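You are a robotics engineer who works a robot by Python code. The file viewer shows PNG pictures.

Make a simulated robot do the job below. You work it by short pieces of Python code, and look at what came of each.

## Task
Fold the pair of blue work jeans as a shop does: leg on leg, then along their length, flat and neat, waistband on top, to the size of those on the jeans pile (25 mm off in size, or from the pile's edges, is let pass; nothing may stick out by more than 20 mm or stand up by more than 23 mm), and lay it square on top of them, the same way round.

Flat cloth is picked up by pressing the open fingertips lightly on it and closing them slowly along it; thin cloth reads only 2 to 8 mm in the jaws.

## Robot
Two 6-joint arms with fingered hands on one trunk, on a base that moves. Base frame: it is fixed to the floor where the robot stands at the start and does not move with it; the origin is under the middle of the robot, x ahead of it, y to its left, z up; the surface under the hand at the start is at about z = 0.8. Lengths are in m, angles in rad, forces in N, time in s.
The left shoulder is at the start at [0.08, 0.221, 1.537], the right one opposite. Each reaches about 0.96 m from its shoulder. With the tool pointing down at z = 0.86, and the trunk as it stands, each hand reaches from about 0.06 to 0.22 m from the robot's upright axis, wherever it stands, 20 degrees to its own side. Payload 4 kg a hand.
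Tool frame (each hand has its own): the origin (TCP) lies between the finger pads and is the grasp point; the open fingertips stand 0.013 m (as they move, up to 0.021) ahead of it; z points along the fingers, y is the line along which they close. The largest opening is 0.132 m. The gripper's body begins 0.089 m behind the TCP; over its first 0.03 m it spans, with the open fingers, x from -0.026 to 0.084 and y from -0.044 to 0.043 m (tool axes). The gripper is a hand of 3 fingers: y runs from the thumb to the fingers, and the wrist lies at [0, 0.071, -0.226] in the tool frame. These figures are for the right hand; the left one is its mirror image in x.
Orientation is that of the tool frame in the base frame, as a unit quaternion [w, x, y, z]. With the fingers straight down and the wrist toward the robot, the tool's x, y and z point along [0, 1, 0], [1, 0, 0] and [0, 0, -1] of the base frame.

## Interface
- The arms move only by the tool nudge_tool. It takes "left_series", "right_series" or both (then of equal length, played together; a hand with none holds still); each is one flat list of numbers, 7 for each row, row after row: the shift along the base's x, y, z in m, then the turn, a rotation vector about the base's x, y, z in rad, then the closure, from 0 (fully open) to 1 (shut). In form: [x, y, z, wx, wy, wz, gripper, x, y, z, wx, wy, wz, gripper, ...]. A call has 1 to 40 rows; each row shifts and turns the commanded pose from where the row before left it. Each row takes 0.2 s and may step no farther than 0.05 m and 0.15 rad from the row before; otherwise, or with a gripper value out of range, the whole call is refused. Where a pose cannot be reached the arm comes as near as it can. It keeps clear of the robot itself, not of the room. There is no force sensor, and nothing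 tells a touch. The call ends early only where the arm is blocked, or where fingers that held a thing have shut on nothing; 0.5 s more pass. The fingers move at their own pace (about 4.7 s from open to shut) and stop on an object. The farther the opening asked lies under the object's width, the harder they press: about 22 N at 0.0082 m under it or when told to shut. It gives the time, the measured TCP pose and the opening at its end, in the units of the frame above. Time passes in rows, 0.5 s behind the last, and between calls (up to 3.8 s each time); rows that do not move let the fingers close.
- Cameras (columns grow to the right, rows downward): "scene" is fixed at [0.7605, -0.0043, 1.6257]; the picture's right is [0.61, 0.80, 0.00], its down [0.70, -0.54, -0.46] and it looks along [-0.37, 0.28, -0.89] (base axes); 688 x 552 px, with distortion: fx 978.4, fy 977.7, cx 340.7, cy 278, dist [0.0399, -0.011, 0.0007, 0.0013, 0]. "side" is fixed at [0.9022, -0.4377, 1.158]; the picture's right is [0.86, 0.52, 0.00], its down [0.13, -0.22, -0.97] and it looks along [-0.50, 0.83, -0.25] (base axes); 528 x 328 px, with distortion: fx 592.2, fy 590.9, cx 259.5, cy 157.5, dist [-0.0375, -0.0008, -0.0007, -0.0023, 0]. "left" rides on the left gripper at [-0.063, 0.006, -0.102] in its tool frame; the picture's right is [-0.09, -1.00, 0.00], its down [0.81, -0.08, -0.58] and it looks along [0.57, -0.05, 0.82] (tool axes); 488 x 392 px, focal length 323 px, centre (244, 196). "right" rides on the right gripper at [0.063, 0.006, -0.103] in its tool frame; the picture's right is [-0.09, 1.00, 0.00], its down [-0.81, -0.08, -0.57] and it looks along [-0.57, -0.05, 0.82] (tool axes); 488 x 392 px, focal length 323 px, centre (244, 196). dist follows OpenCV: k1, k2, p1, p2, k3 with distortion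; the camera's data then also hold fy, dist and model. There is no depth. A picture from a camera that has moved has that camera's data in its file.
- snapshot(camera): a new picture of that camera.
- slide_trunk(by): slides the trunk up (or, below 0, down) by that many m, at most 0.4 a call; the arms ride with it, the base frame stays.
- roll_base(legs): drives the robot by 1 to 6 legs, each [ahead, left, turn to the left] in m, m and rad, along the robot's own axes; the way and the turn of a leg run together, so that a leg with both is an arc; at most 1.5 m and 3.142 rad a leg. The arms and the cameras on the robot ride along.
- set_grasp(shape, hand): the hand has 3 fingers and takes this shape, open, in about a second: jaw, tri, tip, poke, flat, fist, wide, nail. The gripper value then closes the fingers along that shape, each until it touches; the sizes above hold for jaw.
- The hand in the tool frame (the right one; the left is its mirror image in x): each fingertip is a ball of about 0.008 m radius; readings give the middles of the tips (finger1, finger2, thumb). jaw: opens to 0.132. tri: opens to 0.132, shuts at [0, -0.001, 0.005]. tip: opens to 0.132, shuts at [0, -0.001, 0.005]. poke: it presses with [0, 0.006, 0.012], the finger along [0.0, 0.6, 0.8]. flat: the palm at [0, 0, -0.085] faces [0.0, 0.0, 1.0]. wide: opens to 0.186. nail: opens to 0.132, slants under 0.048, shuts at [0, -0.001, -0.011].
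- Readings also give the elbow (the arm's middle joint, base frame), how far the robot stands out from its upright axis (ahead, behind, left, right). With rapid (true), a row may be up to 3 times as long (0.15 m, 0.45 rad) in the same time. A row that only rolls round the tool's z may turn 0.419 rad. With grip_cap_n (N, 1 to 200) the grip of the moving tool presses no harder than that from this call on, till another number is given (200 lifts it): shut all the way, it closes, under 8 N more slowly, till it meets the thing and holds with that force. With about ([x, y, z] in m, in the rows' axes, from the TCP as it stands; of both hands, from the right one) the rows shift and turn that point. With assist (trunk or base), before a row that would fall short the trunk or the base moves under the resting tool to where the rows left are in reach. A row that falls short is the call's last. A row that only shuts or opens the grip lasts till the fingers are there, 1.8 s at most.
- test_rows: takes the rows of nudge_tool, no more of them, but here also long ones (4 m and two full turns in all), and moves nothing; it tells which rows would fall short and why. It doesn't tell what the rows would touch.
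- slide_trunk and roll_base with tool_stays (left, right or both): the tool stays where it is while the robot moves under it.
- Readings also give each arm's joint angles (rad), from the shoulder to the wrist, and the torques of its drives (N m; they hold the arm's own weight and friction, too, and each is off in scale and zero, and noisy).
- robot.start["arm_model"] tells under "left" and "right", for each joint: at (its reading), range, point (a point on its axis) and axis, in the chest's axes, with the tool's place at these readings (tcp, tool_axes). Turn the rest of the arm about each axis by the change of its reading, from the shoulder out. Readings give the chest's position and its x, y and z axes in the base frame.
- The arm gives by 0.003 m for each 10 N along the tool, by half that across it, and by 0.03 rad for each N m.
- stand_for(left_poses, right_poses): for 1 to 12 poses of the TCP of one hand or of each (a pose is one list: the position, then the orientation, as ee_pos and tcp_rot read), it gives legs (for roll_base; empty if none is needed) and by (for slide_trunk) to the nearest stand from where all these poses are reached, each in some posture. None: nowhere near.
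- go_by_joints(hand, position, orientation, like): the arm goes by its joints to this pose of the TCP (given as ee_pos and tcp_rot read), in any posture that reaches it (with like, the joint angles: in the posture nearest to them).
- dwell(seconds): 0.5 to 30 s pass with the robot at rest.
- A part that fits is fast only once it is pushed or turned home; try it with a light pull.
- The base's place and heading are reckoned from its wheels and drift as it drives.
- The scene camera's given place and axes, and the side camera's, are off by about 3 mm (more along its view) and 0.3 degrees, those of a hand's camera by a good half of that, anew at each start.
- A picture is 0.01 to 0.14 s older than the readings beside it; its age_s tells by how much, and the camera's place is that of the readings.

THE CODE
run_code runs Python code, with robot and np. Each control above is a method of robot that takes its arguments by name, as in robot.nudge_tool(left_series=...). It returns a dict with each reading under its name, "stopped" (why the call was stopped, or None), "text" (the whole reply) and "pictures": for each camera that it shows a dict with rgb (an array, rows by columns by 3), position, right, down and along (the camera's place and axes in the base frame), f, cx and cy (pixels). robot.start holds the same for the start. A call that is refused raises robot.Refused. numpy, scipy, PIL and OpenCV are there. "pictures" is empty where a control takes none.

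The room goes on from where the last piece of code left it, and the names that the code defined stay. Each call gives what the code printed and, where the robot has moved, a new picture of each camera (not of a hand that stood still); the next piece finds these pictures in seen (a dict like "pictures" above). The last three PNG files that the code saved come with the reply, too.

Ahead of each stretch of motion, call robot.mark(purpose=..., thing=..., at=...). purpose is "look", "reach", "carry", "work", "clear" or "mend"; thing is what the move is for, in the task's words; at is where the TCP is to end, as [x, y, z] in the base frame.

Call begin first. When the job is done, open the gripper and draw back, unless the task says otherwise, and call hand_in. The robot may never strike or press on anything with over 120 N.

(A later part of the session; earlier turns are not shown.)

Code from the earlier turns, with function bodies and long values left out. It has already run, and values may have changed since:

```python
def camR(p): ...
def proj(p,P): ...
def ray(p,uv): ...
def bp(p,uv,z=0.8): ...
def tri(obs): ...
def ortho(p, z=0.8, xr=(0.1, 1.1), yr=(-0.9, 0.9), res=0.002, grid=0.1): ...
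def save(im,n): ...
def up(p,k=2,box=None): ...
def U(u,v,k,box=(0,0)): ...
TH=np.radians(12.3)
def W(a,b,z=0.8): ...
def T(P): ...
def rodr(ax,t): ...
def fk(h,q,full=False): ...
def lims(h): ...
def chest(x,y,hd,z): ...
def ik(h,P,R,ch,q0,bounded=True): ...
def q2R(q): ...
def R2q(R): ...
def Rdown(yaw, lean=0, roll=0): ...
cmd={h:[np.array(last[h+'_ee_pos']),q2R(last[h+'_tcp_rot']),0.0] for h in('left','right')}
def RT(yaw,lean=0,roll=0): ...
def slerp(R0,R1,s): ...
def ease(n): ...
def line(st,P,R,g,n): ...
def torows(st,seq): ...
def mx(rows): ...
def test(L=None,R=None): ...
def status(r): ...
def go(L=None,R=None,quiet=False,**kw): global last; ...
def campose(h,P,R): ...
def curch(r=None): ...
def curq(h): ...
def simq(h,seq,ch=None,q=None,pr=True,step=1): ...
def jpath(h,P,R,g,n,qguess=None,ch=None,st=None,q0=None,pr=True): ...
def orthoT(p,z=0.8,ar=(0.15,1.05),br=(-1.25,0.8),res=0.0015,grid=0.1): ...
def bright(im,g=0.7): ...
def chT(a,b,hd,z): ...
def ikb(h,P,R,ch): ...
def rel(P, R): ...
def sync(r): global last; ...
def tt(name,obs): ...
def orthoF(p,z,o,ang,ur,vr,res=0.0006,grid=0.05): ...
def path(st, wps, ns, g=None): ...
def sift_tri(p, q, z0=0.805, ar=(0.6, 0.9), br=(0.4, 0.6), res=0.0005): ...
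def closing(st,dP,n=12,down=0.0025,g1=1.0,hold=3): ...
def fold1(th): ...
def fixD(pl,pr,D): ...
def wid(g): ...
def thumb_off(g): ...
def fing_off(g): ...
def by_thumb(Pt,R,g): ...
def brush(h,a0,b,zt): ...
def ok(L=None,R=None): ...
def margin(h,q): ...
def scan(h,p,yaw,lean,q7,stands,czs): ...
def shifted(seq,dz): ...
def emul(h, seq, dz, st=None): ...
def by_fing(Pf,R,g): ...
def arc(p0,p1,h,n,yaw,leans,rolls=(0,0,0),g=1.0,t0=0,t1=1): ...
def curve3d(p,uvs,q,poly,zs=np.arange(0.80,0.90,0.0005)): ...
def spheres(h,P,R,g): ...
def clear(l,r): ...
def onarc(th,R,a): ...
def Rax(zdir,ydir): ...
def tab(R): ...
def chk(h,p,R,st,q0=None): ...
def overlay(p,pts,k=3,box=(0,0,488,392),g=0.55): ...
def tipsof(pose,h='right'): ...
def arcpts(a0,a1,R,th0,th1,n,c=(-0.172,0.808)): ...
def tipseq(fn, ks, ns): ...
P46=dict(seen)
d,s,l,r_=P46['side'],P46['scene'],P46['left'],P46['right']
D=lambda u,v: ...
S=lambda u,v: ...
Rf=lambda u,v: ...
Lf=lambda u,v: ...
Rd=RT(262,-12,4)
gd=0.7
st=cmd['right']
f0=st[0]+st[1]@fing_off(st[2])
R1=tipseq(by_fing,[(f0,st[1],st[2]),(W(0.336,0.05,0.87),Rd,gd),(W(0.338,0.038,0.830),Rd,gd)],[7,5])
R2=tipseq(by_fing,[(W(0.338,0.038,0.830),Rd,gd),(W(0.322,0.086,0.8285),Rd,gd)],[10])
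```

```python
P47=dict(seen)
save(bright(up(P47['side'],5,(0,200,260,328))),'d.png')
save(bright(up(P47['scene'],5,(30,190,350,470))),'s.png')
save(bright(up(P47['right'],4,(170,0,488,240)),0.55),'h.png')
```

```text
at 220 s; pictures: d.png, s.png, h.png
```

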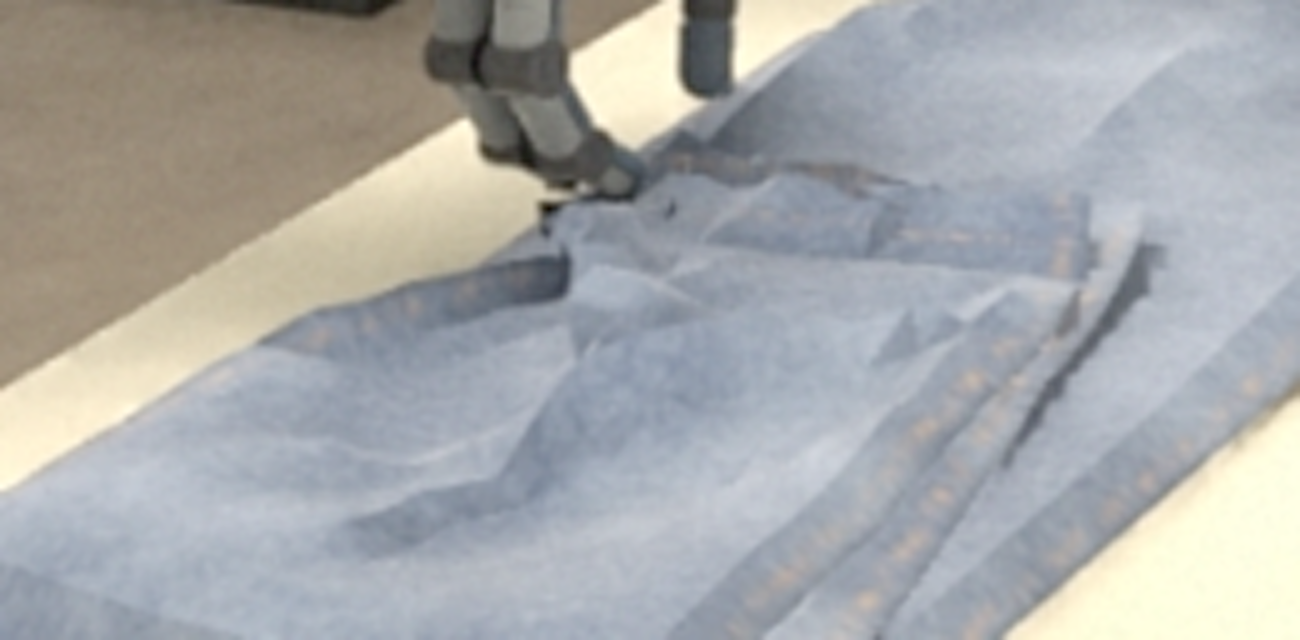

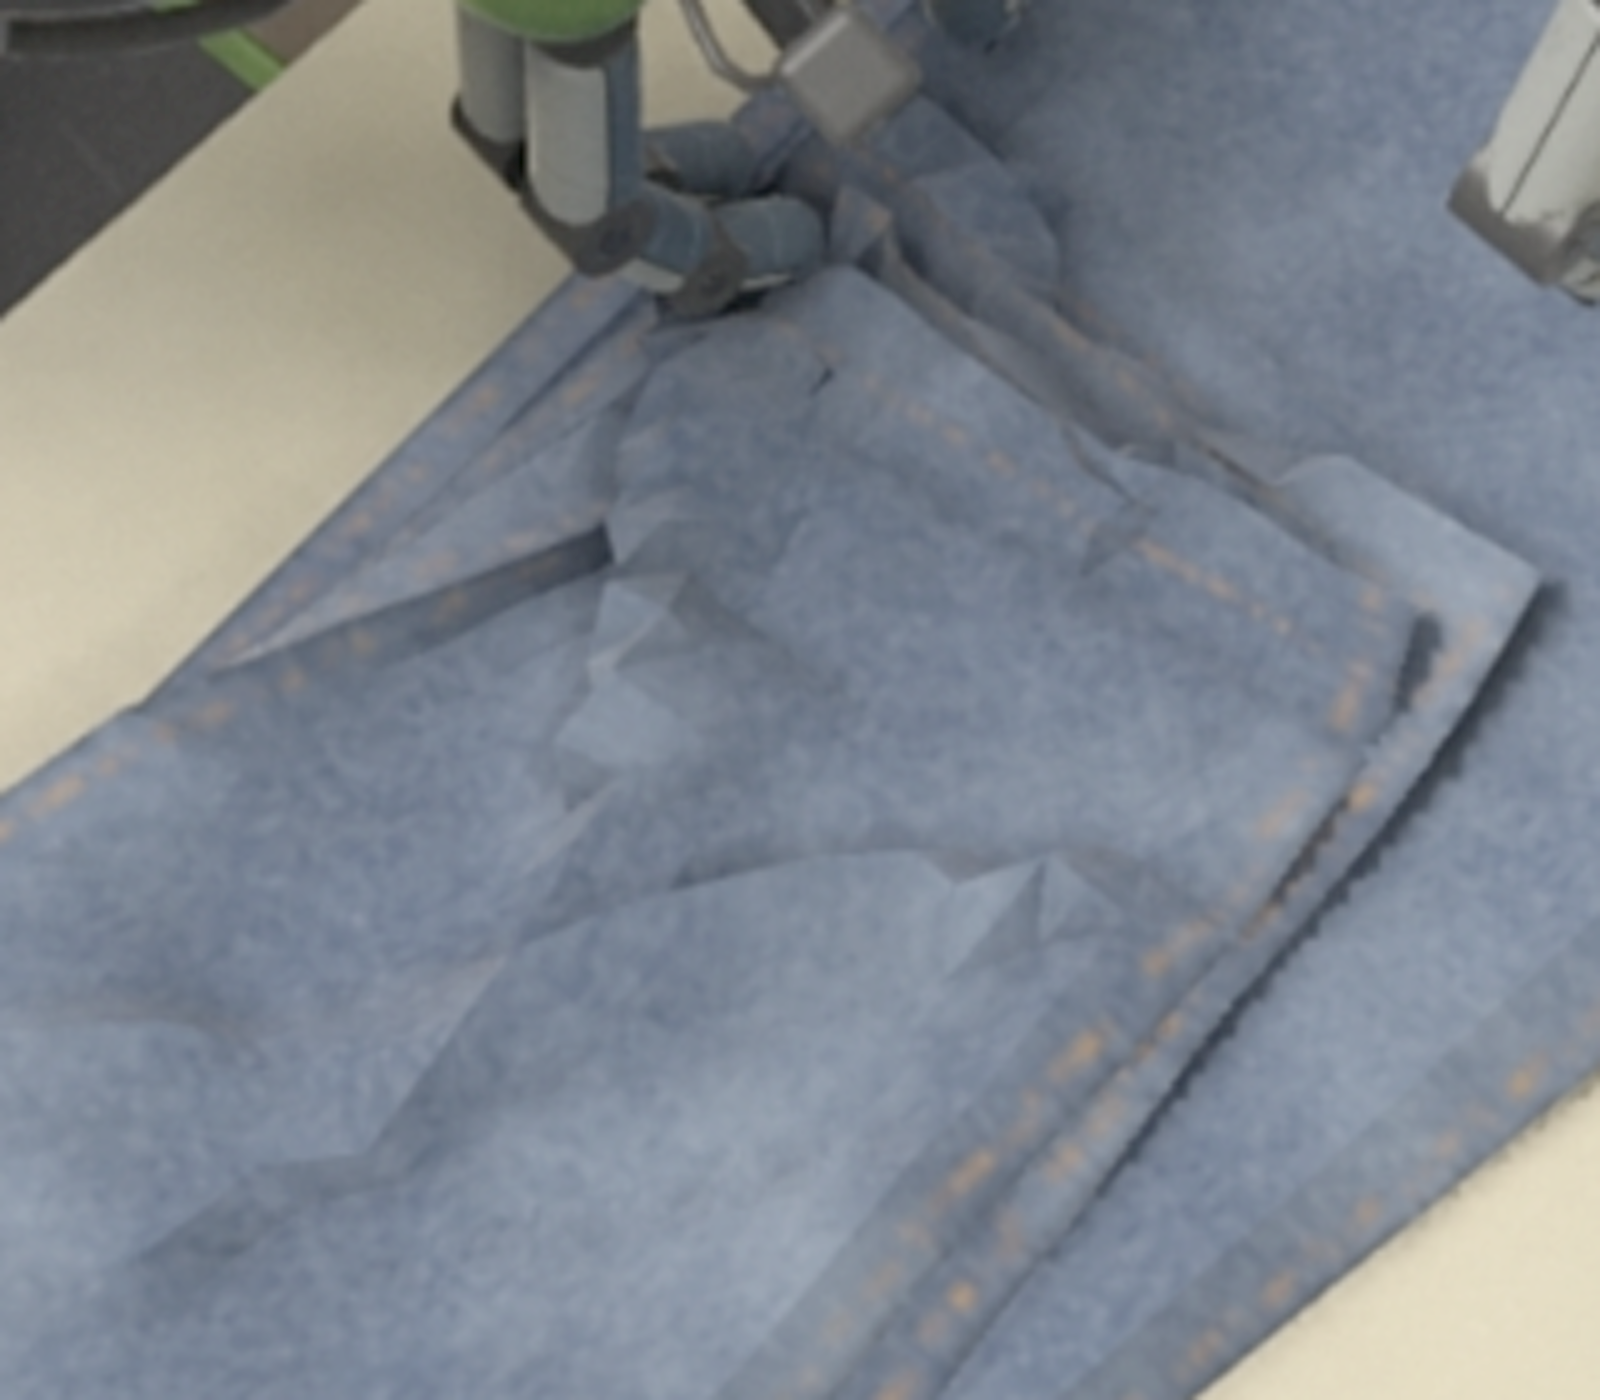

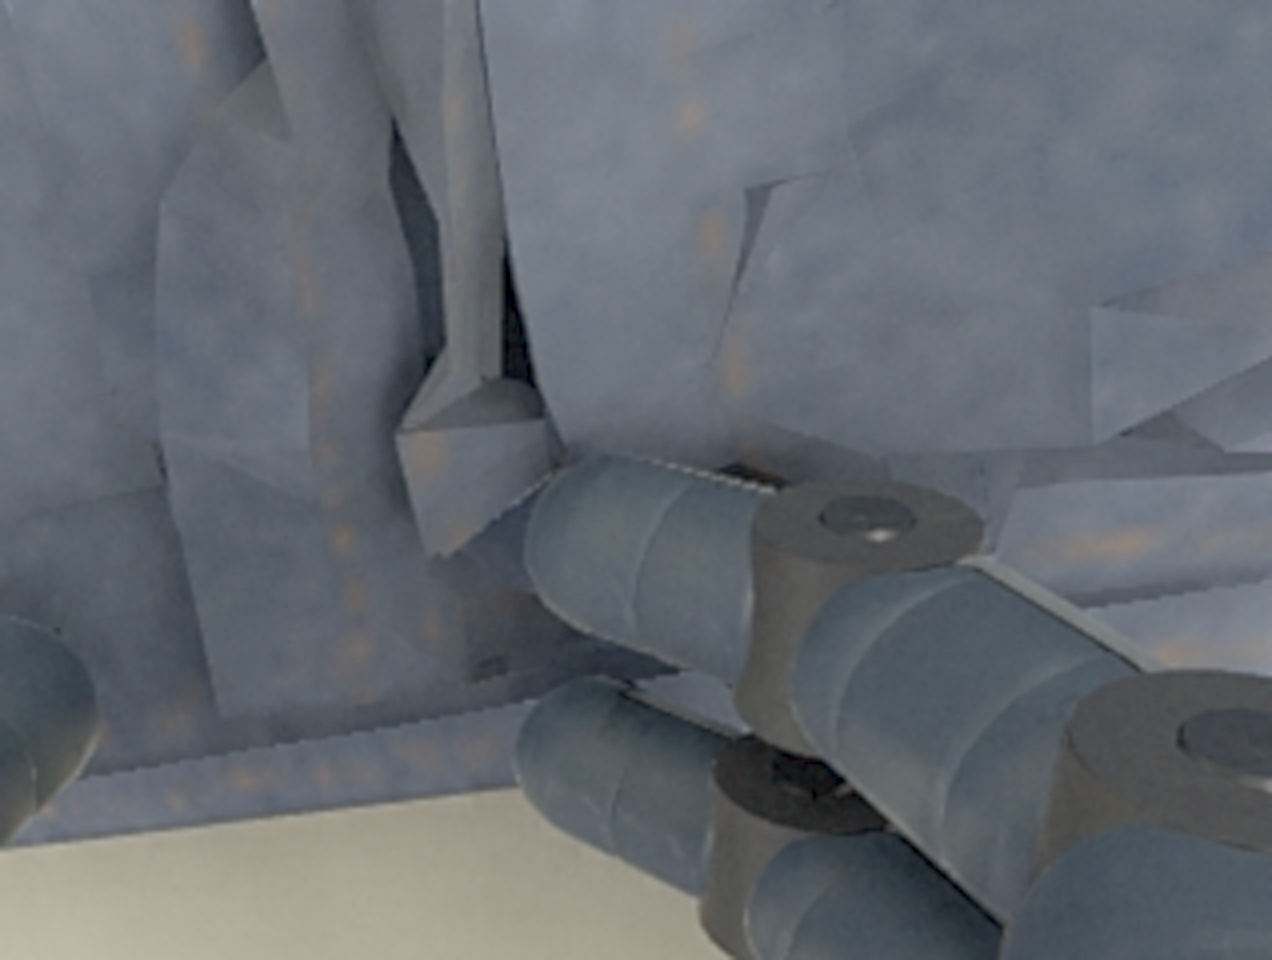

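```python
def best(h,p,R,st):
    q0=np.array([-0.3,0.3,1.4,0.4,-1.3,1.8])
    return ik(h,W(*p),R,chT(*st),q0)
for st in [(-0.02,0.48,0,1.44),(-0.02,0.48,0,1.40),(0.0,0.50,0,1.44)]:
    print(st)
    for h,p,R in [('right',(0.565,0.53,0.815),RT(270,10,-6)),('right',(0.565,0.53,0.815),RT(270,25,-6)),('left',(0.405,0.53,0.815),RT(90,-10,-18)),('left',(0.405,0.53,0.815),RT(90,-35,-18)),
                  ('right',(0.565,0.42,1.02),RT(270,0,-6)),('left',(0.405,0.42,1.02),RT(90,0,-18)),('right',(0.565,0.42,1.10),RT(270,-15,-3)),('left',(0.405,0.42,1.10),RT(90,5,-20)),
                  ('right',(0.565,0.38,0.85),RT(270,-35,-6)),('left',(0.405,0.38,0.85),RT(90,30,-18))]:
        q,e=best(h,p,R,st); print('  ',h,p,q.round(2),round(e,4))
print(clear((W(0.405,0.53,0.815),RT(90,-10,-18),0.5),(W(0.565,0.53,0.815),RT(270,10,-6),0.5)), clear((W(0.405,0.53,0.815),RT(90,-10,-8),0.5),(W(0.565,0.53,0.815),RT(270,10,-2),0.5)))
```

```text
(-0.02, 0.48, 0, 1.44)
   right (0.565, 0.53, 0.815) [-0.43  0.64  0.7   0.54 -1.24  1.89] 0.0
   right (0.565, 0.53, 0.815) [-0.52  0.89  0.21  0.31 -1.06  2.  ] 0.0014
   left (0.405, 0.53, 0.815) [-0.23 -0.26  1.78  0.87 -1.13  1.48] 0.0
   left (0.405, 0.53, 0.815) [ 0.04 -0.24  1.57  1.39 -1.32  1.12] 0.0
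   right (0.565, 0.42, 1.02) [-0.17  0.49  1.53  0.75 -1.88  2.07] 0.0
   left (0.405, 0.42, 1.02) [-0.65  0.01  2.18  0.38 -1.52  2.23] 0.0
   right (0.565, 0.42, 1.1) [-0.07  0.51  1.68  1.05 -1.9   2.17] 0.0
   left (0.405, 0.42, 1.1) [-0.71  0.17  2.27  0.28 -1.8   2.3 ] 0.0
   right (0.565, 0.38, 0.85) [ 0.12  0.5   0.76  1.26 -1.68  1.31] 0.0
   left (0.405, 0.38, 0.85) [-0.93  0.2   1.45 -0.07 -1.35  2.33] 0.0
(-0.02, 0.48, 0, 1.4)
   right (0.565, 0.53, 0.815) [-0.43  0.59  0.91  0.52 -1.37  1.97] 0.0
   right (0.565, 0.53, 0.815) [-0.52  0.72  0.67  0.28 -1.34  2.09] 0.0
   left (0.405, 0.53, 0.815) [-0.23 -0.27  1.91  0.83 -1.2   1.57] 0.0
   left (0.405, 0.53, 0.815) [ 0.04 -0.27  1.72  1.36 -1.35  1.24] 0.0
   right (0.565, 0.42, 1.02) [-0.17  0.53  1.59  0.77 -1.95  2.14] 0.0
   left (0.405, 0.42, 1.02) [-0.65  0.08  2.24  0.38 -1.64  2.27] 0.0
   right (0.565, 0.42, 1.1) [-0.07  0.56  1.72  1.07 -1.94  2.26] 0.0
   left (0.405, 0.42, 1.1) [-0.71  0.26  2.31  0.29 -1.92  2.33] 0.0
   right (0.565, 0.38, 0.85) [ 0.12  0.45  0.98  1.28 -1.73  1.47] 0.0
   left (0.405, 0.38, 0.85) [-0.93  0.2   1.56 -0.07 -1.47  2.32] 0.0
(0.0, 0.5, 0, 1.44)
   right (0.565, 0.53, 0.815) [-0.41  0.52  0.91  0.53 -1.32  1.92] 0.0
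   right (0.565, 0.53, 0.815) [-0.51  0.64  0.69  0.28 -1.29  2.07] 0.0
   left (0.405, 0.53, 0.815) [-0.32 -0.3   1.81  0.84 -1.05  1.54] 0.0
   left (0.405, 0.53, 0.815) [-0.04 -0.29  1.61  1.41 -1.25  1.12] 0.0
   right (0.565, 0.42, 1.02) [-0.14  0.43  1.63  0.76 -1.93  2.08] 0.0
   left (0.405, 0.42, 1.02) [-0.74  0.01  2.18  0.33 -1.5   2.29] 0.0
   right (0.565, 0.42, 1.1) [-0.03  0.46  1.76  1.07 -1.94  2.19] 0.0
   left (0.405, 0.42, 1.1) [-0.79  0.17  2.28  0.23 -1.79  2.35] 0.0
   right (0.565, 0.38, 0.85) [ 0.17  0.43  0.88  1.25 -1.74  1.35] 0.0
   left (0.405, 0.38, 0.85) [-0.99  0.21  1.43 -0.09 -1.35  2.39] 0.0
0.05297712654693994 0.024586874743391367
at 220 s; pictures: none, as the robot has not moved
```

```python
R1=path(cmd['right'],[(W(0.325,0.105,0.875),RT(262,-10,4),0.7),(W(0.37,0.0,0.94),RT(266,-5,2),0.55),(W(0.47,-0.005,0.985),RT(270,5,-5),0.42)],[3,7,8])
L1=path(cmd['left'],[(W(0.47,0.195,0.92),RT(90,0,4),0.62),(W(0.39,0.19,0.96),RT(90,-3,-4),0.52),(W(0.31,0.045,0.985),RT(90,-8,-14),0.42)],[3,7,8])
simq('left',L1,step=6); simq('right',R1,step=6); print([round(clear(x,y),3) for x,y in zip(L1,R1)][1::2])
if ok(L1,R1):
    robot.mark(purpose='reach',thing='waistband of the jeans',at=list(W(0.565,0.53,0.815)))
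    r=go(L1,R1,quiet=True)
    if not r['stopped']:
        x,y,hd=r['robot x, y, heading']; dv=W(-0.01,0.49,0)-np.array([x,y,0]); c,s_=np.cos(hd),np.sin(hd)
        leg=[c*dv[0]+s_*dv[1],-s_*dv[0]+c*dv[1],TH-hd]; print(leg)
        r=robot.roll_base(legs=[[float(v) for v in leg]]); sync(r); print(r['stopped'])
        r=robot.slide_trunk(by=-0.06); sync(r); status(r); print(T(np.r_[r['robot x, y, heading'][:2],0]))
```

```text
0 [ 0.13  0.41  1.18  0.69 -1.74  1.54] 0.0000
6 [ 0.18  0.21  1.56  0.75 -1.83  1.56] 0.0000
12 [ 0.16 -0.04  1.92  0.82 -1.8   1.59] 0.0000
17 [-0.16 -0.25  2.13  0.78 -1.49  1.74] 0.0000
0 [-0.67  0.08  1.41  0.72 -0.85  2.06] 0.0000
6 [-0.52  0.04  1.67  0.66 -1.2   2.09] 0.0000
12 [-0.38  0.21  1.6   0.65 -1.49  2.06] 0.0000
17 [-0.36  0.48  1.3   0.59 -1.6   2.05] 0.0000
[np.float64(0.077), np.float64(0.074), np.float64(0.076), np.float64(0.045), np.float64(0.025), np.float64(0.019), np.float64(0.052), np.float64(0.07), np.float64(0.062)]
L 18 (np.float64(0.0285), np.float64(0.024))
R 18 (np.float64(0.024), np.float64(0.028))
every row is in reach
[np.float64(0.09863809517095057), np.float64(0.5236950200300883), np.float64(-0.00932450200469745)]
None
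t 230.0 stopped None base [-0.1076, 0.4701, 0.211] chest [-0.103, 0.4709, 1.4393]
left abz [0.4097 0.5559 0.9262] err [0. 0. 0.] rot [0. 0. 0.] w 0.0763 q [-0.152, -0.258, 0.0, 2.133, 0.791, -1.485, 1.73] 
   tq [-1.16, 3.67, -0.11, 6.26, 0.37, 0.31, -0.21] tips [[-0.0132, 0.0461, 0.0048], [0.0117, 0.0462, 0.0042], [0.0002, -0.0464, 0.0044]]
right abz [0.5676 0.5021 0.9258] err [0. 0. 0.] rot [0. 0. 0.] w 0.0763 q [-0.365, 0.463, 0.0, 1.325, 0.595, -1.602, 2.049] 
   tq [0.79, 25.27, -0.52, 7.53, 0.27, 0.17, -0.06] tips [[0.0119, 0.0456, 0.0051], [-0.0123, 0.0465, 0.0051], [-0.0007, -0.0467, 0.0038]]
[-0.005   0.4822  0.    ]
at 230 s; pictures: scene, right, left, side
```

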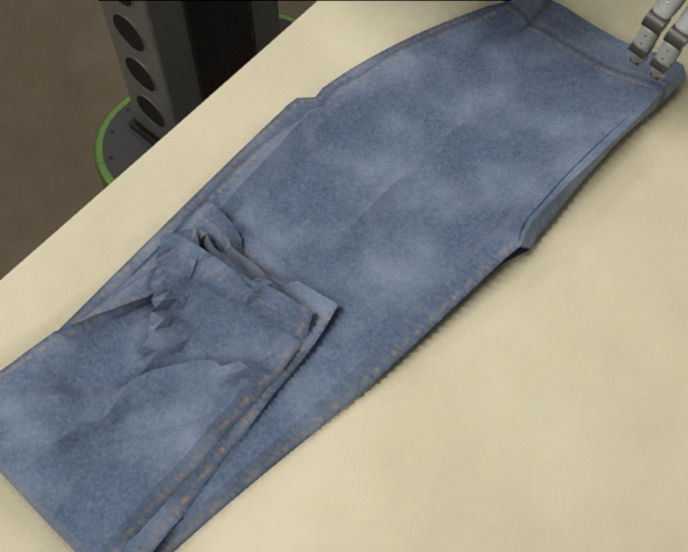

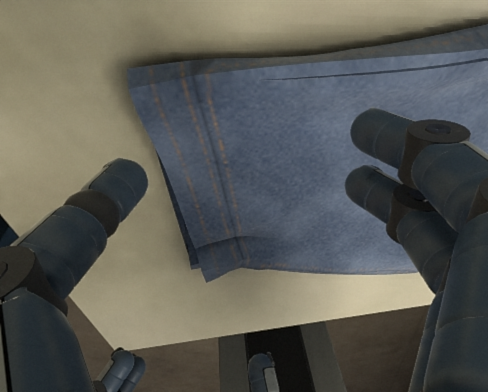

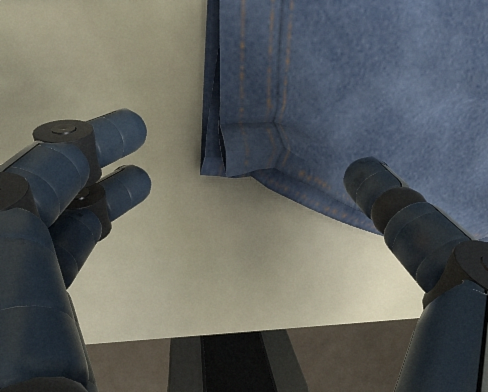

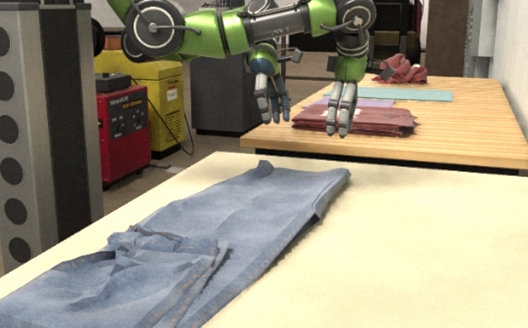

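```python
P48=dict(seen)
save(bright(np.hstack([up(P48['right'],4,(100,40,320,300)),up(P48['left'],4,(170,0,400,260))]),0.6),'h.png')
save(bright(np.hstack([orthoT(P48['right'],0.81,(0.33,0.63),(0.42,0.64),0.0004,0.025),orthoT(P48['left'],0.81,(0.33,0.63),(0.42,0.64),0.0004,0.025),orthoT(P48['scene'],0.81,(0.33,0.63),(0.42,0.64),0.0004,0.025)]),0.6),'o.png')
save(bright(up(P48['side'],5,(0,140,380,328))),'d.png')
```

```text
at 230 s; pictures: h.png, o.png, d.png
```

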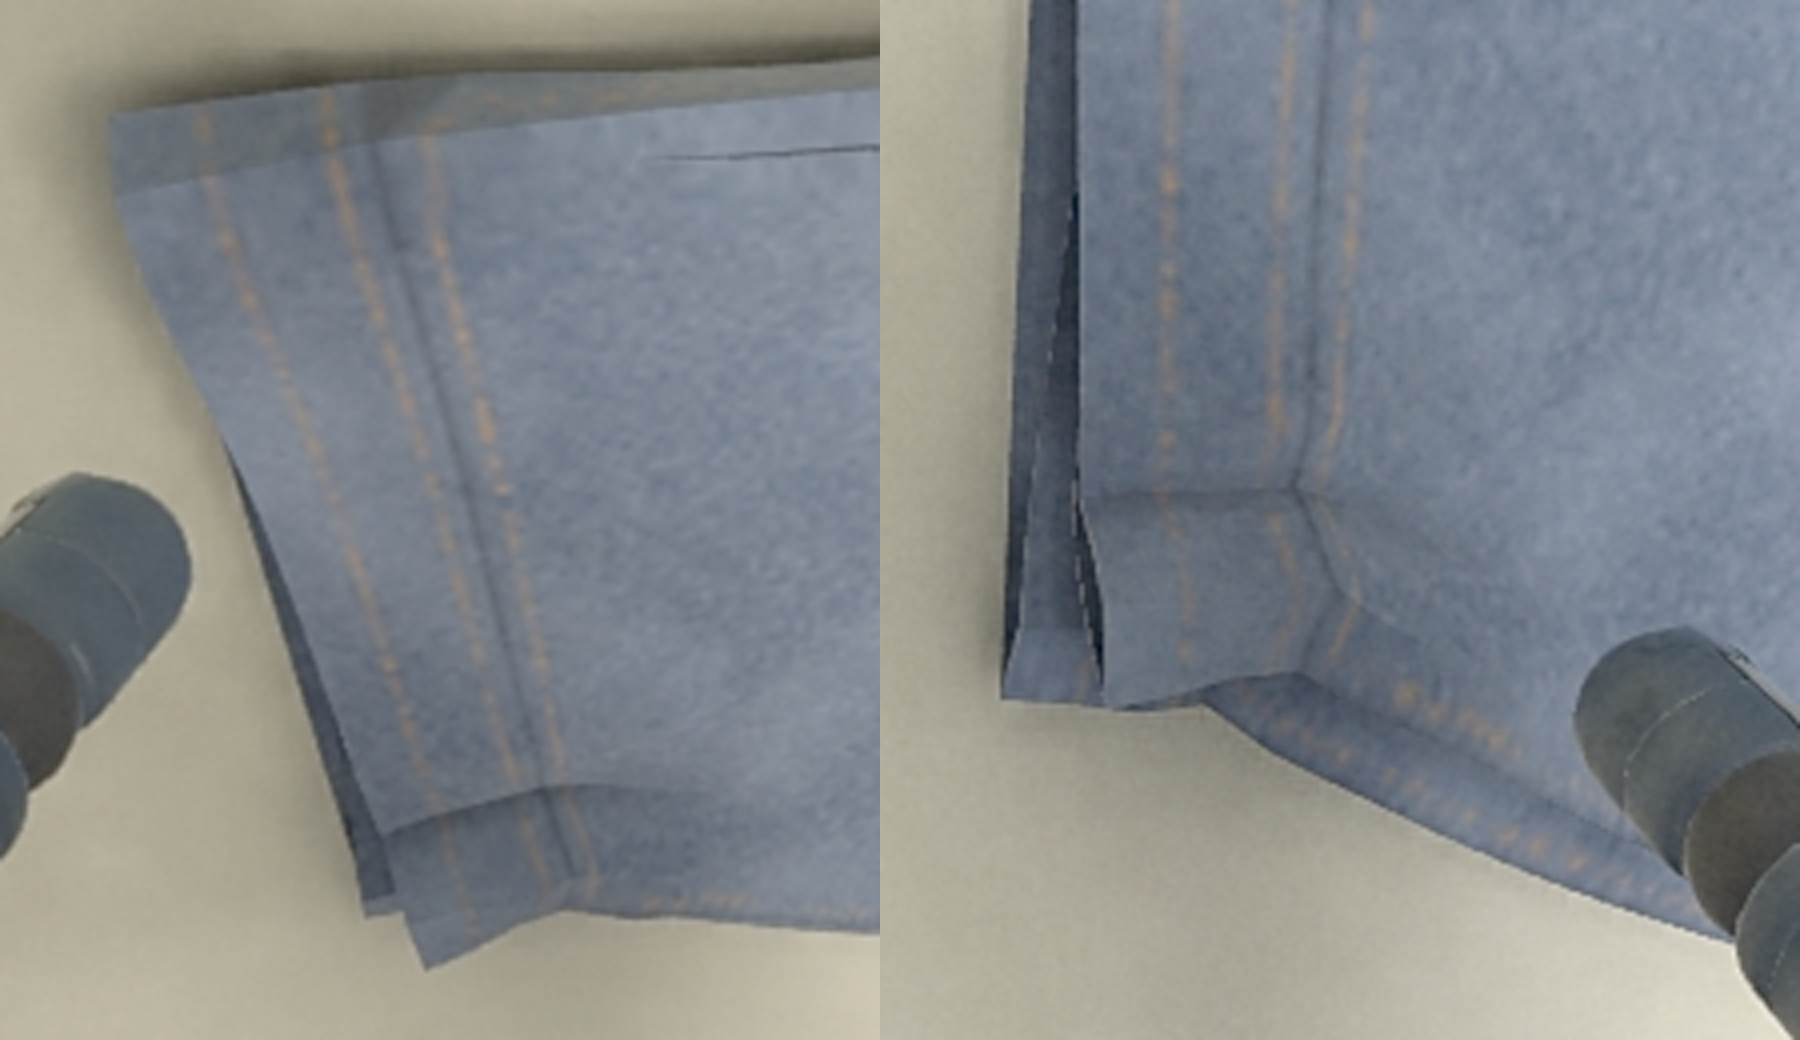

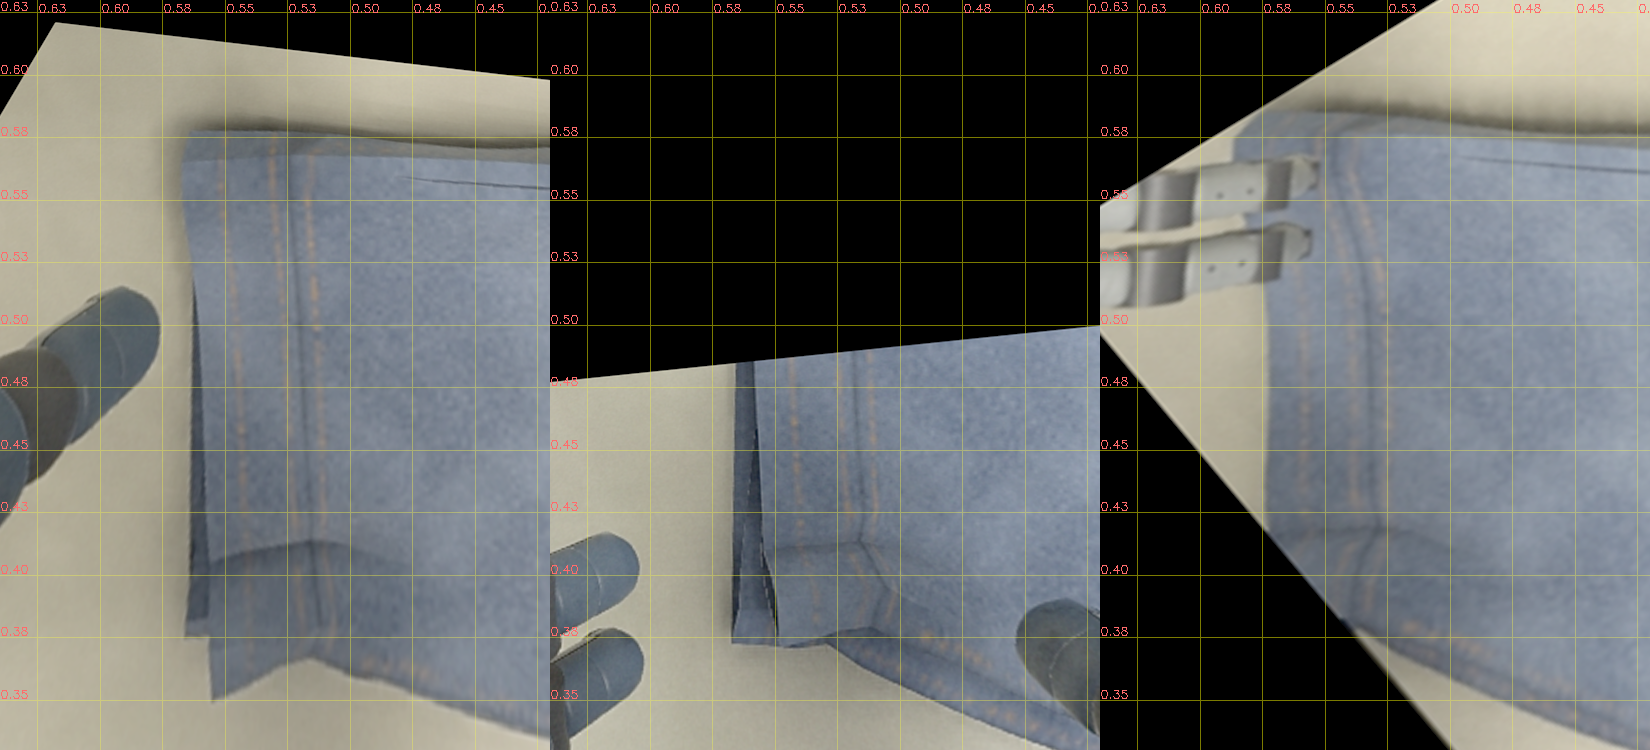

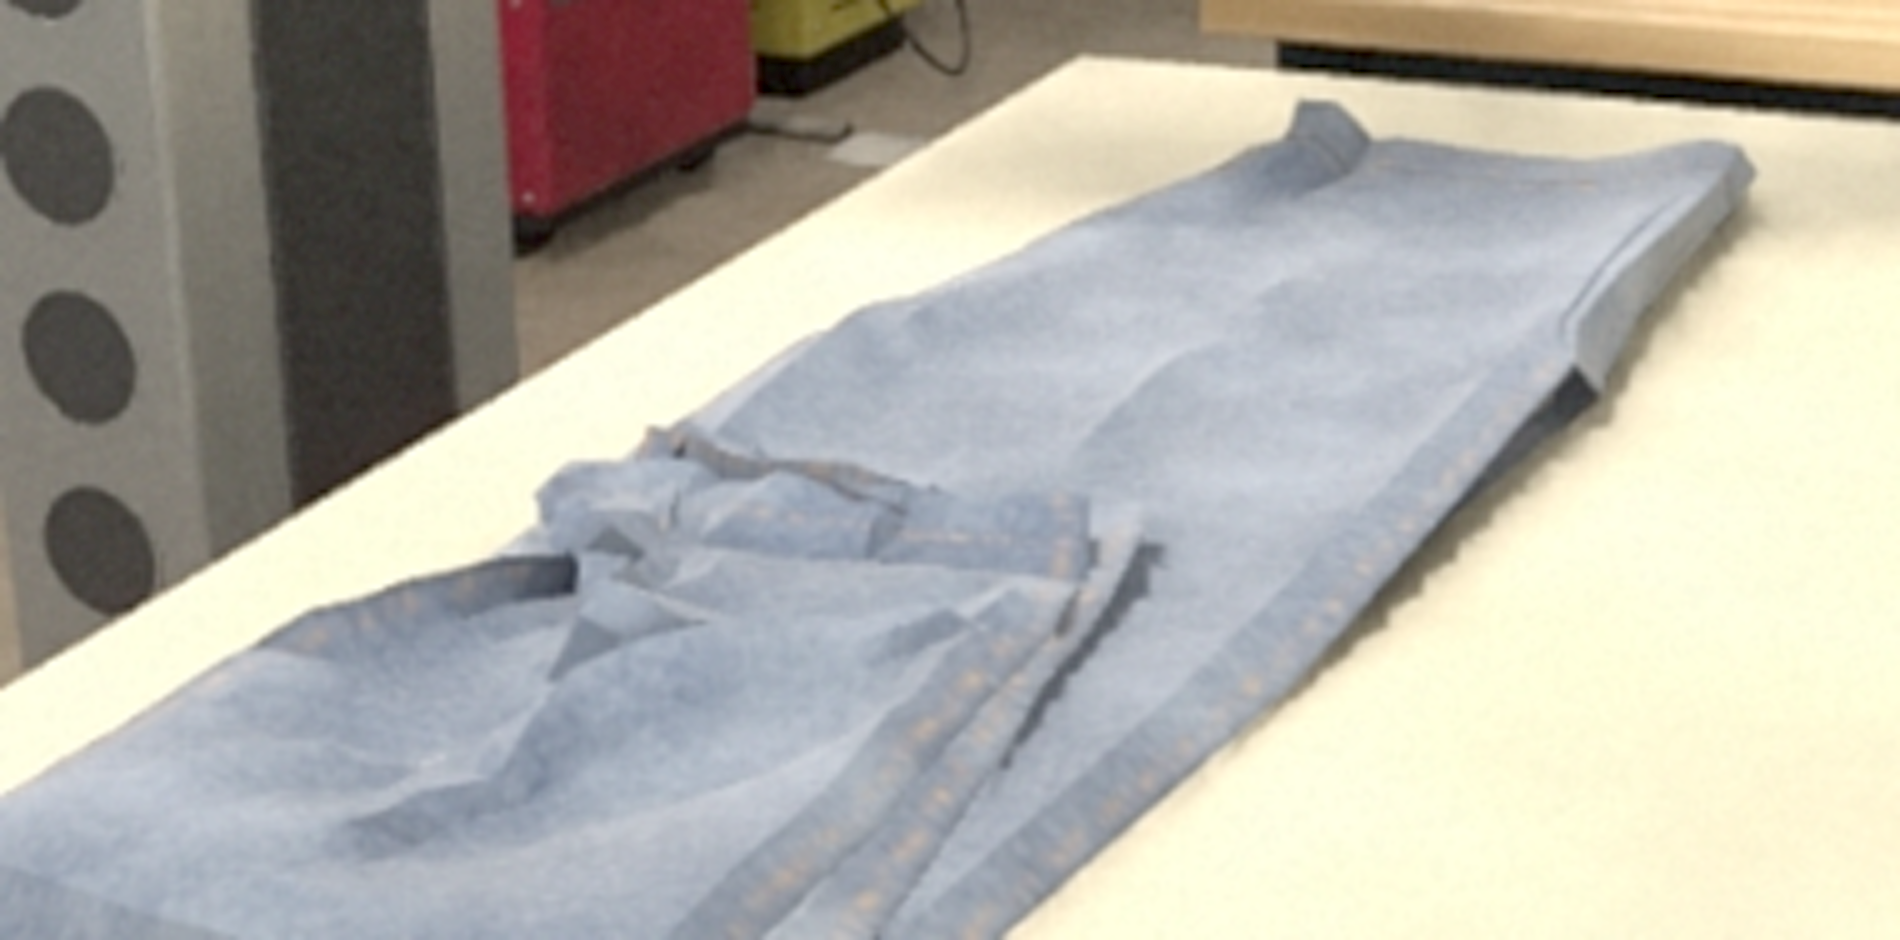

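```python
def pinch_seq(h,a,b_in,z_in,g0,n,roll,zout=0.8075,lean_end=18,hold=3,db=-0.0):
    # right: yaw 270, fingers inside; left: yaw 90, thumb inside
    out=[]
    for i in range(n+1):
        s=i/n; g=g0+(1-g0)*s; ge=min(g,0.88); sep=wid(ge)+0.017
        zi=z_in
        ln=min(lean_end,np.degrees(np.arcsin(min(0.9,(zi-zout)/sep))))
        if h=='right': R=RT(270,ln+np.degrees(0.001/sep),roll); P=by_fing(W(a,b_in+db*s,zi),R,ge)[0]
        else: R=RT(90,-ln+np.degrees(0.001/sep),roll); P=by_thumb(W(a,b_in+db*s,zi),R,ge)[0]
        out.append((P,R,g))
    return out+[out[-1]]*hold
Rp=pinch_seq('right',0.552,0.501,0.8145,0.48,15,-7,zout=0.8068)
Lp=pinch_seq('left',0.407,0.501,0.8140,0.48,15,-4,zout=0.8075)
for nm,sq in (('R',Rp),('L',Lp)):
    for k in (0,7,15): print(nm,k,[T(x[0]).round(4) for x in tipsof(sq[k])])
R1=path(cmd['right'],[(Rp[0][0]+[0,0,0.03],Rp[0][1],0.48),Rp[0]],[6,4]); L1=path(cmd['left'],[(Lp[0][0]+[0,0,0.03],Lp[0][1],0.48),Lp[0]],[6,4])
simq('left',L1+Lp,step=9); simq('right',R1+Rp,step=9); print([round(clear(x,y),3) for x,y in zip(L1+Lp,R1+Rp)][1::3])
print(ok(L1+Lp[1:],R1+Rp[1:]))
save(np.hstack([overlay(P48['right'],tipsof(Rp[0]),2),overlay(P48['left'],tipsof(Lp[0]),2)]),'h.png')
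```

```text
R 0 [array([0.5521, 0.5862, 0.8068]), array([0.5639, 0.5009, 0.813 ]), array([0.5401, 0.5011, 0.816 ])]
R 7 [array([0.5521, 0.554 , 0.8068]), array([0.5639, 0.5008, 0.8131]), array([0.5401, 0.5012, 0.8159])]
R 15 [array([0.5521, 0.5253, 0.8089]), array([0.5639, 0.5082, 0.811 ]), array([0.5401, 0.509 , 0.8138])]
L 0 [array([0.407, 0.501, 0.814]), array([0.3951, 0.5862, 0.8067]), array([0.419 , 0.5863, 0.8083])]
L 7 [array([0.407, 0.501, 0.814]), array([0.3951, 0.5541, 0.8067]), array([0.419 , 0.5543, 0.8083])]
L 15 [array([0.407 , 0.5088, 0.8127]), array([0.3951, 0.5252, 0.808 ]), array([0.419 , 0.5255, 0.8097])]
0 [-0.16 -0.23  2.08  0.78 -1.48  1.74] 0.0000
9 [-0.22 -0.16  1.76  0.74 -1.39  1.72] 0.0000
18 [-0.24 -0.15  1.74  0.78 -1.36  1.72] 0.0000
27 [-0.23 -0.15  1.73  0.85 -1.34  1.69] 0.0000
28 [-0.23 -0.15  1.73  0.85 -1.34  1.69] 0.0000
0 [-0.38  0.48  1.25  0.59 -1.56  2.04] 0.0000
9 [-0.44  0.55  0.86  0.61 -1.29  1.92] 0.0000
18 [-0.44  0.54  0.88  0.53 -1.32  1.95] 0.0000
27 [-0.46  0.57  0.85  0.44 -1.33  2.  ] 0.0000
28 [-0.46  0.57  0.85  0.44 -1.33  2.  ] 0.0000
[np.float64(0.038), np.float64(0.019), np.float64(0.017), np.float64(0.017), np.float64(0.017), np.float64(0.017), np.float64(0.017), np.float64(0.017), np.float64(0.017), np.float64(0.017)]
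L 28 (np.float64(0.0168), np.float64(0.032))
R 28 (np.float64(0.02), np.float64(0.029))
every row is in reach
True
at 230 s; pictures: scene, side, h.png
```

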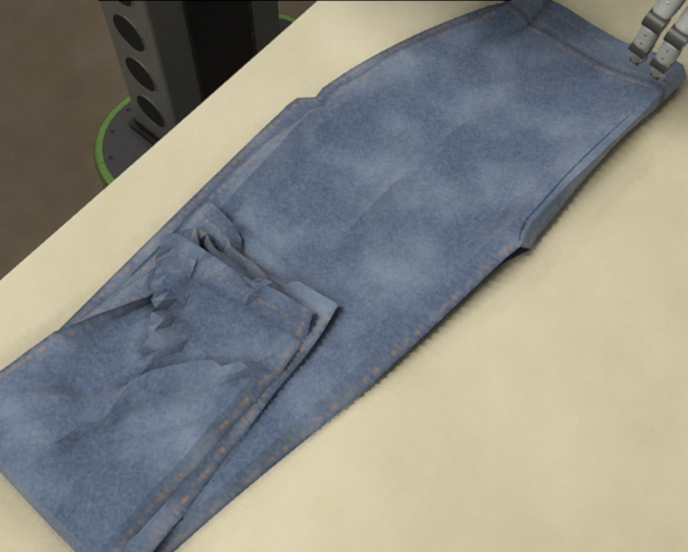

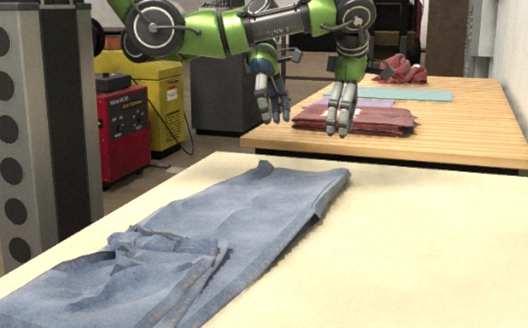

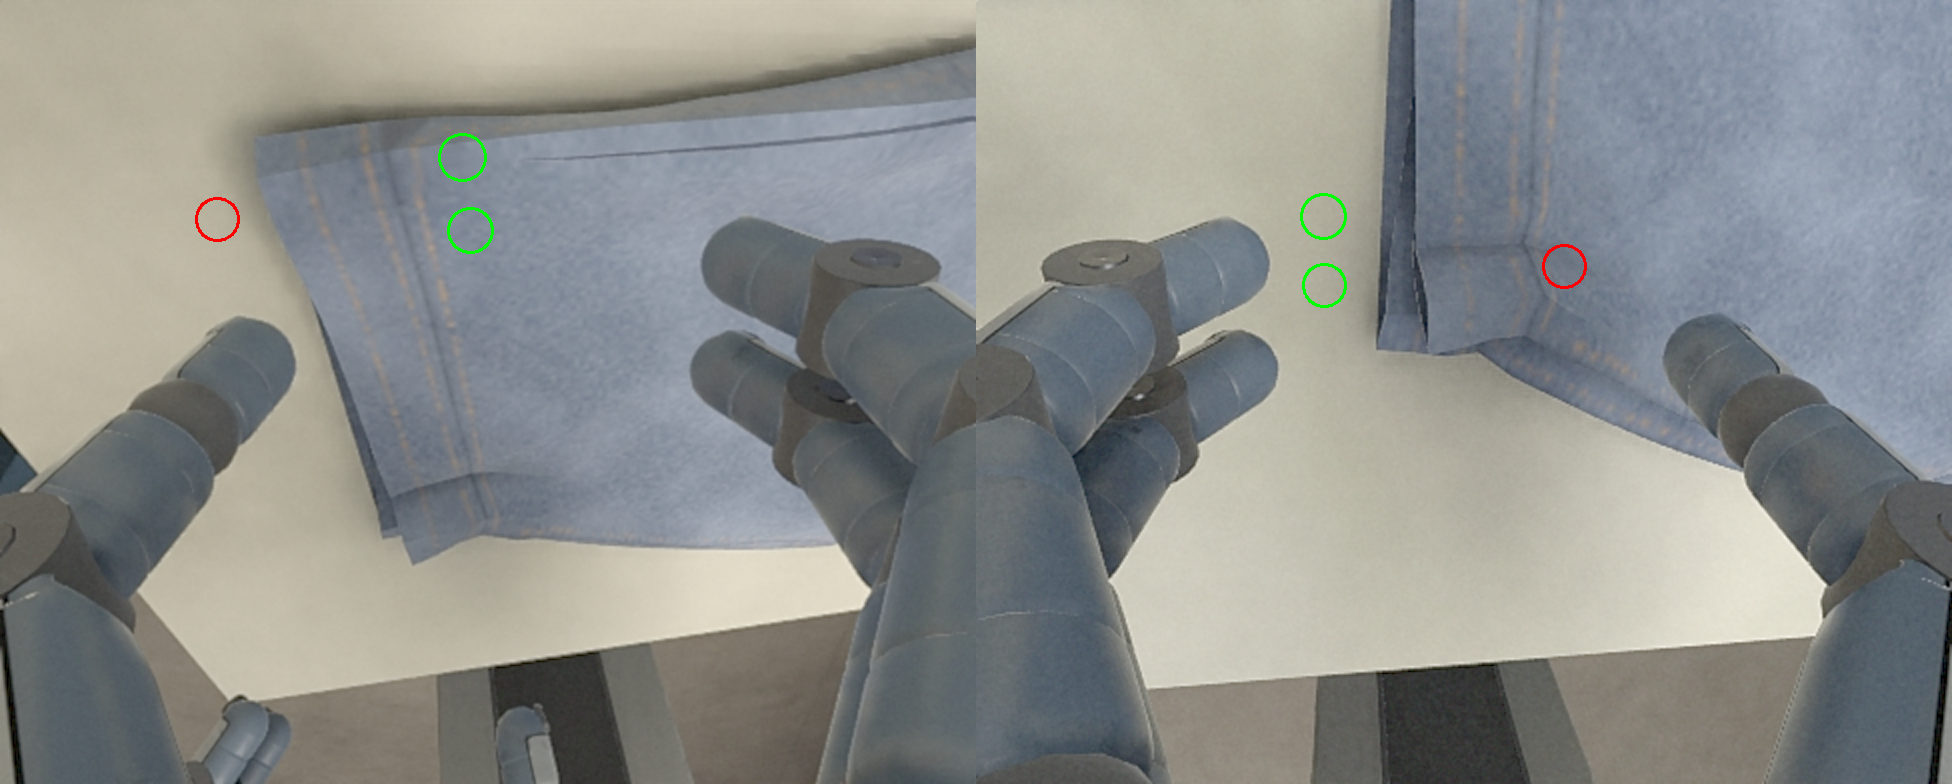

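```python
Rp=pinch_seq('right',0.552,0.502,0.8160,0.49,15,-7,zout=0.8068)
Lp=pinch_seq('left',0.407,0.501,0.8145,0.49,15,-4,zout=0.8075)
R1=path(cmd['right'],[(Rp[0][0]+[0,0,0.03],Rp[0][1],0.49),Rp[0]],[6,4]); L1=path(cmd['left'],[(Lp[0][0]+[0,0,0.03],Lp[0][1],0.49),Lp[0]],[6,4])
if ok(L1+Lp[1:],R1+Rp[1:]):
    robot.mark(purpose='reach',thing='waistband of the jeans',at=list(Rp[-1][0]))
    r=go(L1+Lp[1:],R1+Rp[1:])
```

```text
L 28 (np.float64(0.0168), np.float64(0.032))
R 28 (np.float64(0.0199), np.float64(0.034))
every row is in reach
t 236.1 stopped None base [-0.1076, 0.4701, 0.211] chest [-0.1037, 0.4713, 1.4393]
left abz [0.4077 0.5181 0.8162] err [ 0.001  -0.0002  0.0009] rot [-0.004 -0.003  0.002] w 0.0104 q [-0.222, -0.161, 0.0, 1.73, 0.866, -1.333, 1.672] 
   tq [-1.59, 3.09, 0.14, 4.93, 0.63, -0.35, -0.03] tips [[-0.012, 0.0091, 0.0025], [0.0113, 0.0089, 0.0045], [0.0005, -0.0065, 0.0002]]
right abz [0.5526 0.5194 0.8167] err [0.     0.0007 0.0009] rot [ 0.002 -0.002  0.   ] w 0.0122 q [-0.485, 0.571, 0.0, 0.841, 0.398, -1.328, 2.028] 
   tq [0.78, 24.87, -0.26, 6.08, -0.02, 0.56, -0.3] tips [[0.0121, 0.0131, 0.0041], [-0.0116, 0.0103, 0.0039], [0.0002, -0.0064, 0.0]]
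at 236 s; pictures: scene, right, left, side
```

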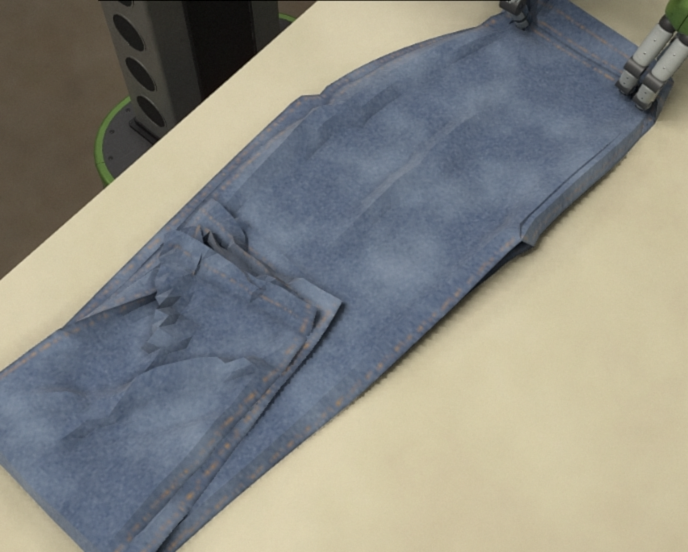

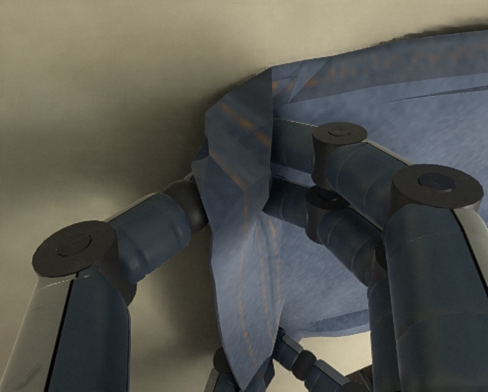

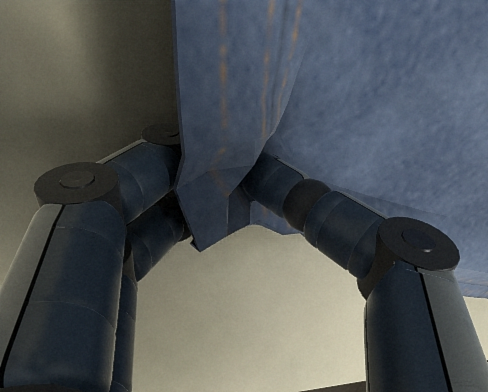

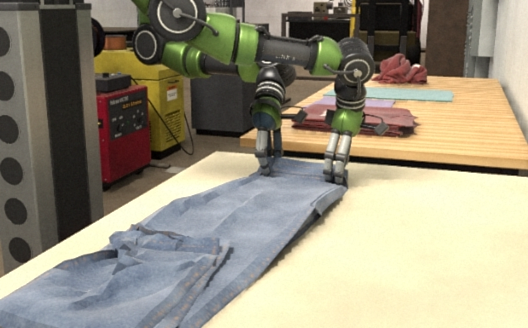

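```python
P49=dict(seen)
n=16
L1=[(p,slerp(cmd['left'][1],RT(90,0,-14),s),1.0) for p,s in arcpts(0.407,0.407,0.326,1.0,58,n,c=(0.19,0.81))]
R1=[(p,slerp(cmd['right'][1],RT(270,-12,-4),s),1.0) for p,s in arcpts(0.552,0.552,0.326,1.0,58,n,c=(0.19,0.81))]
print(T(L1[-1][0])); simq('left',L1,step=8); simq('right',R1,step=8); print([round(clear(x,y),3) for x,y in zip(L1,R1)][1::3])
for rel in (-0.09,-0.14,-0.19,-0.24):
    b=0.482+rel
    L2=line(L1[-1],W(0.407,b,0.85),RT(90,38,-12),1.0,8); R2=line(R1[-1],W(0.552,b,0.85),RT(270,-40,-5),1.0,8)
    print(rel,round(clear(L2[-1],R2[-1]),3),simq('left',L1+L2,pr=False)[0][-1].round(2),simq('right',R1+R2,pr=False)[0][-1].round(2))
    rr=robot.test_rows(left_series=torows(cmd['left'],L1+L2),right_series=torows(cmd['right'],R1+R2)); print(rr['text'].split('\n')[0][:300])
```

```text
[0.407  0.3628 1.0865]
0 [-0.23 -0.15  1.76  0.85 -1.36  1.71] 0.0000
8 [-0.48 -0.05  2.17  0.6  -1.57  2.17] 0.0000
15 [-0.76  0.24  2.15  0.34 -1.72  2.42] 0.0000
0 [-0.47  0.56  0.89  0.41 -1.37  2.03] 0.0000
8 [-0.27  0.43  1.57  0.71 -1.8   2.1 ] 0.0000
15 [ 0.02  0.45  1.76  1.05 -2.01  2.15] 0.0014
[np.float64(0.017), np.float64(0.018), np.float64(0.021), np.float64(0.026), np.float64(0.03)]
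-0.09 0.025 [-0.93  0.28  1.35 -0.1  -1.5   2.38] [ 0.13  0.42  0.87  1.35 -1.71  1.32]
every row is in reach
-0.14 0.025 [-0.99  0.4   1.16 -0.11 -1.44  2.44] [ 0.22  0.45  0.81  1.31 -1.8   1.28]
left hand would fall short: row 23, 24 (row 23: the arm would meet the other arm; short by 0.023 m and 0.07 rad; the last pose is in reach with the trunk moved by 0.05 m; with assist the robot looks for a place from which the rows are in reach)
-0.19 0.025 [-1.04  0.55  0.92 -0.12 -1.36  2.5 ] [ 0.31  0.52  0.7   1.26 -1.87  1.21]
left hand would fall short: row 21, 22, 24 (row 21: the arm would meet the other arm; short by 0.012 m and 0.035 rad; no clear posture reaches the last pose from here; it does with the base 0.1 m ahead and 0.0 to the left; it does with the tool turned by [0.087, -0.401, -0.314] rad about the base ax
-0.24 0.025 [-1.08  0.78  0.51 -0.13 -1.18  2.57] [ 0.4   0.62  0.51  1.19 -1.92  1.1 ]
left hand would fall short: row 19, 20, 22, 23, 24 (row 19: the arm would meet the other arm; short by 0.004 m and 0.017 rad; no clear posture reaches the last pose from here; it does with the base 0.2 m ahead and 0.0 to the left; it does with the tool turned by [-0.297, -0.314, -0.297] rad about th
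at 236 s; pictures: scene, side
```

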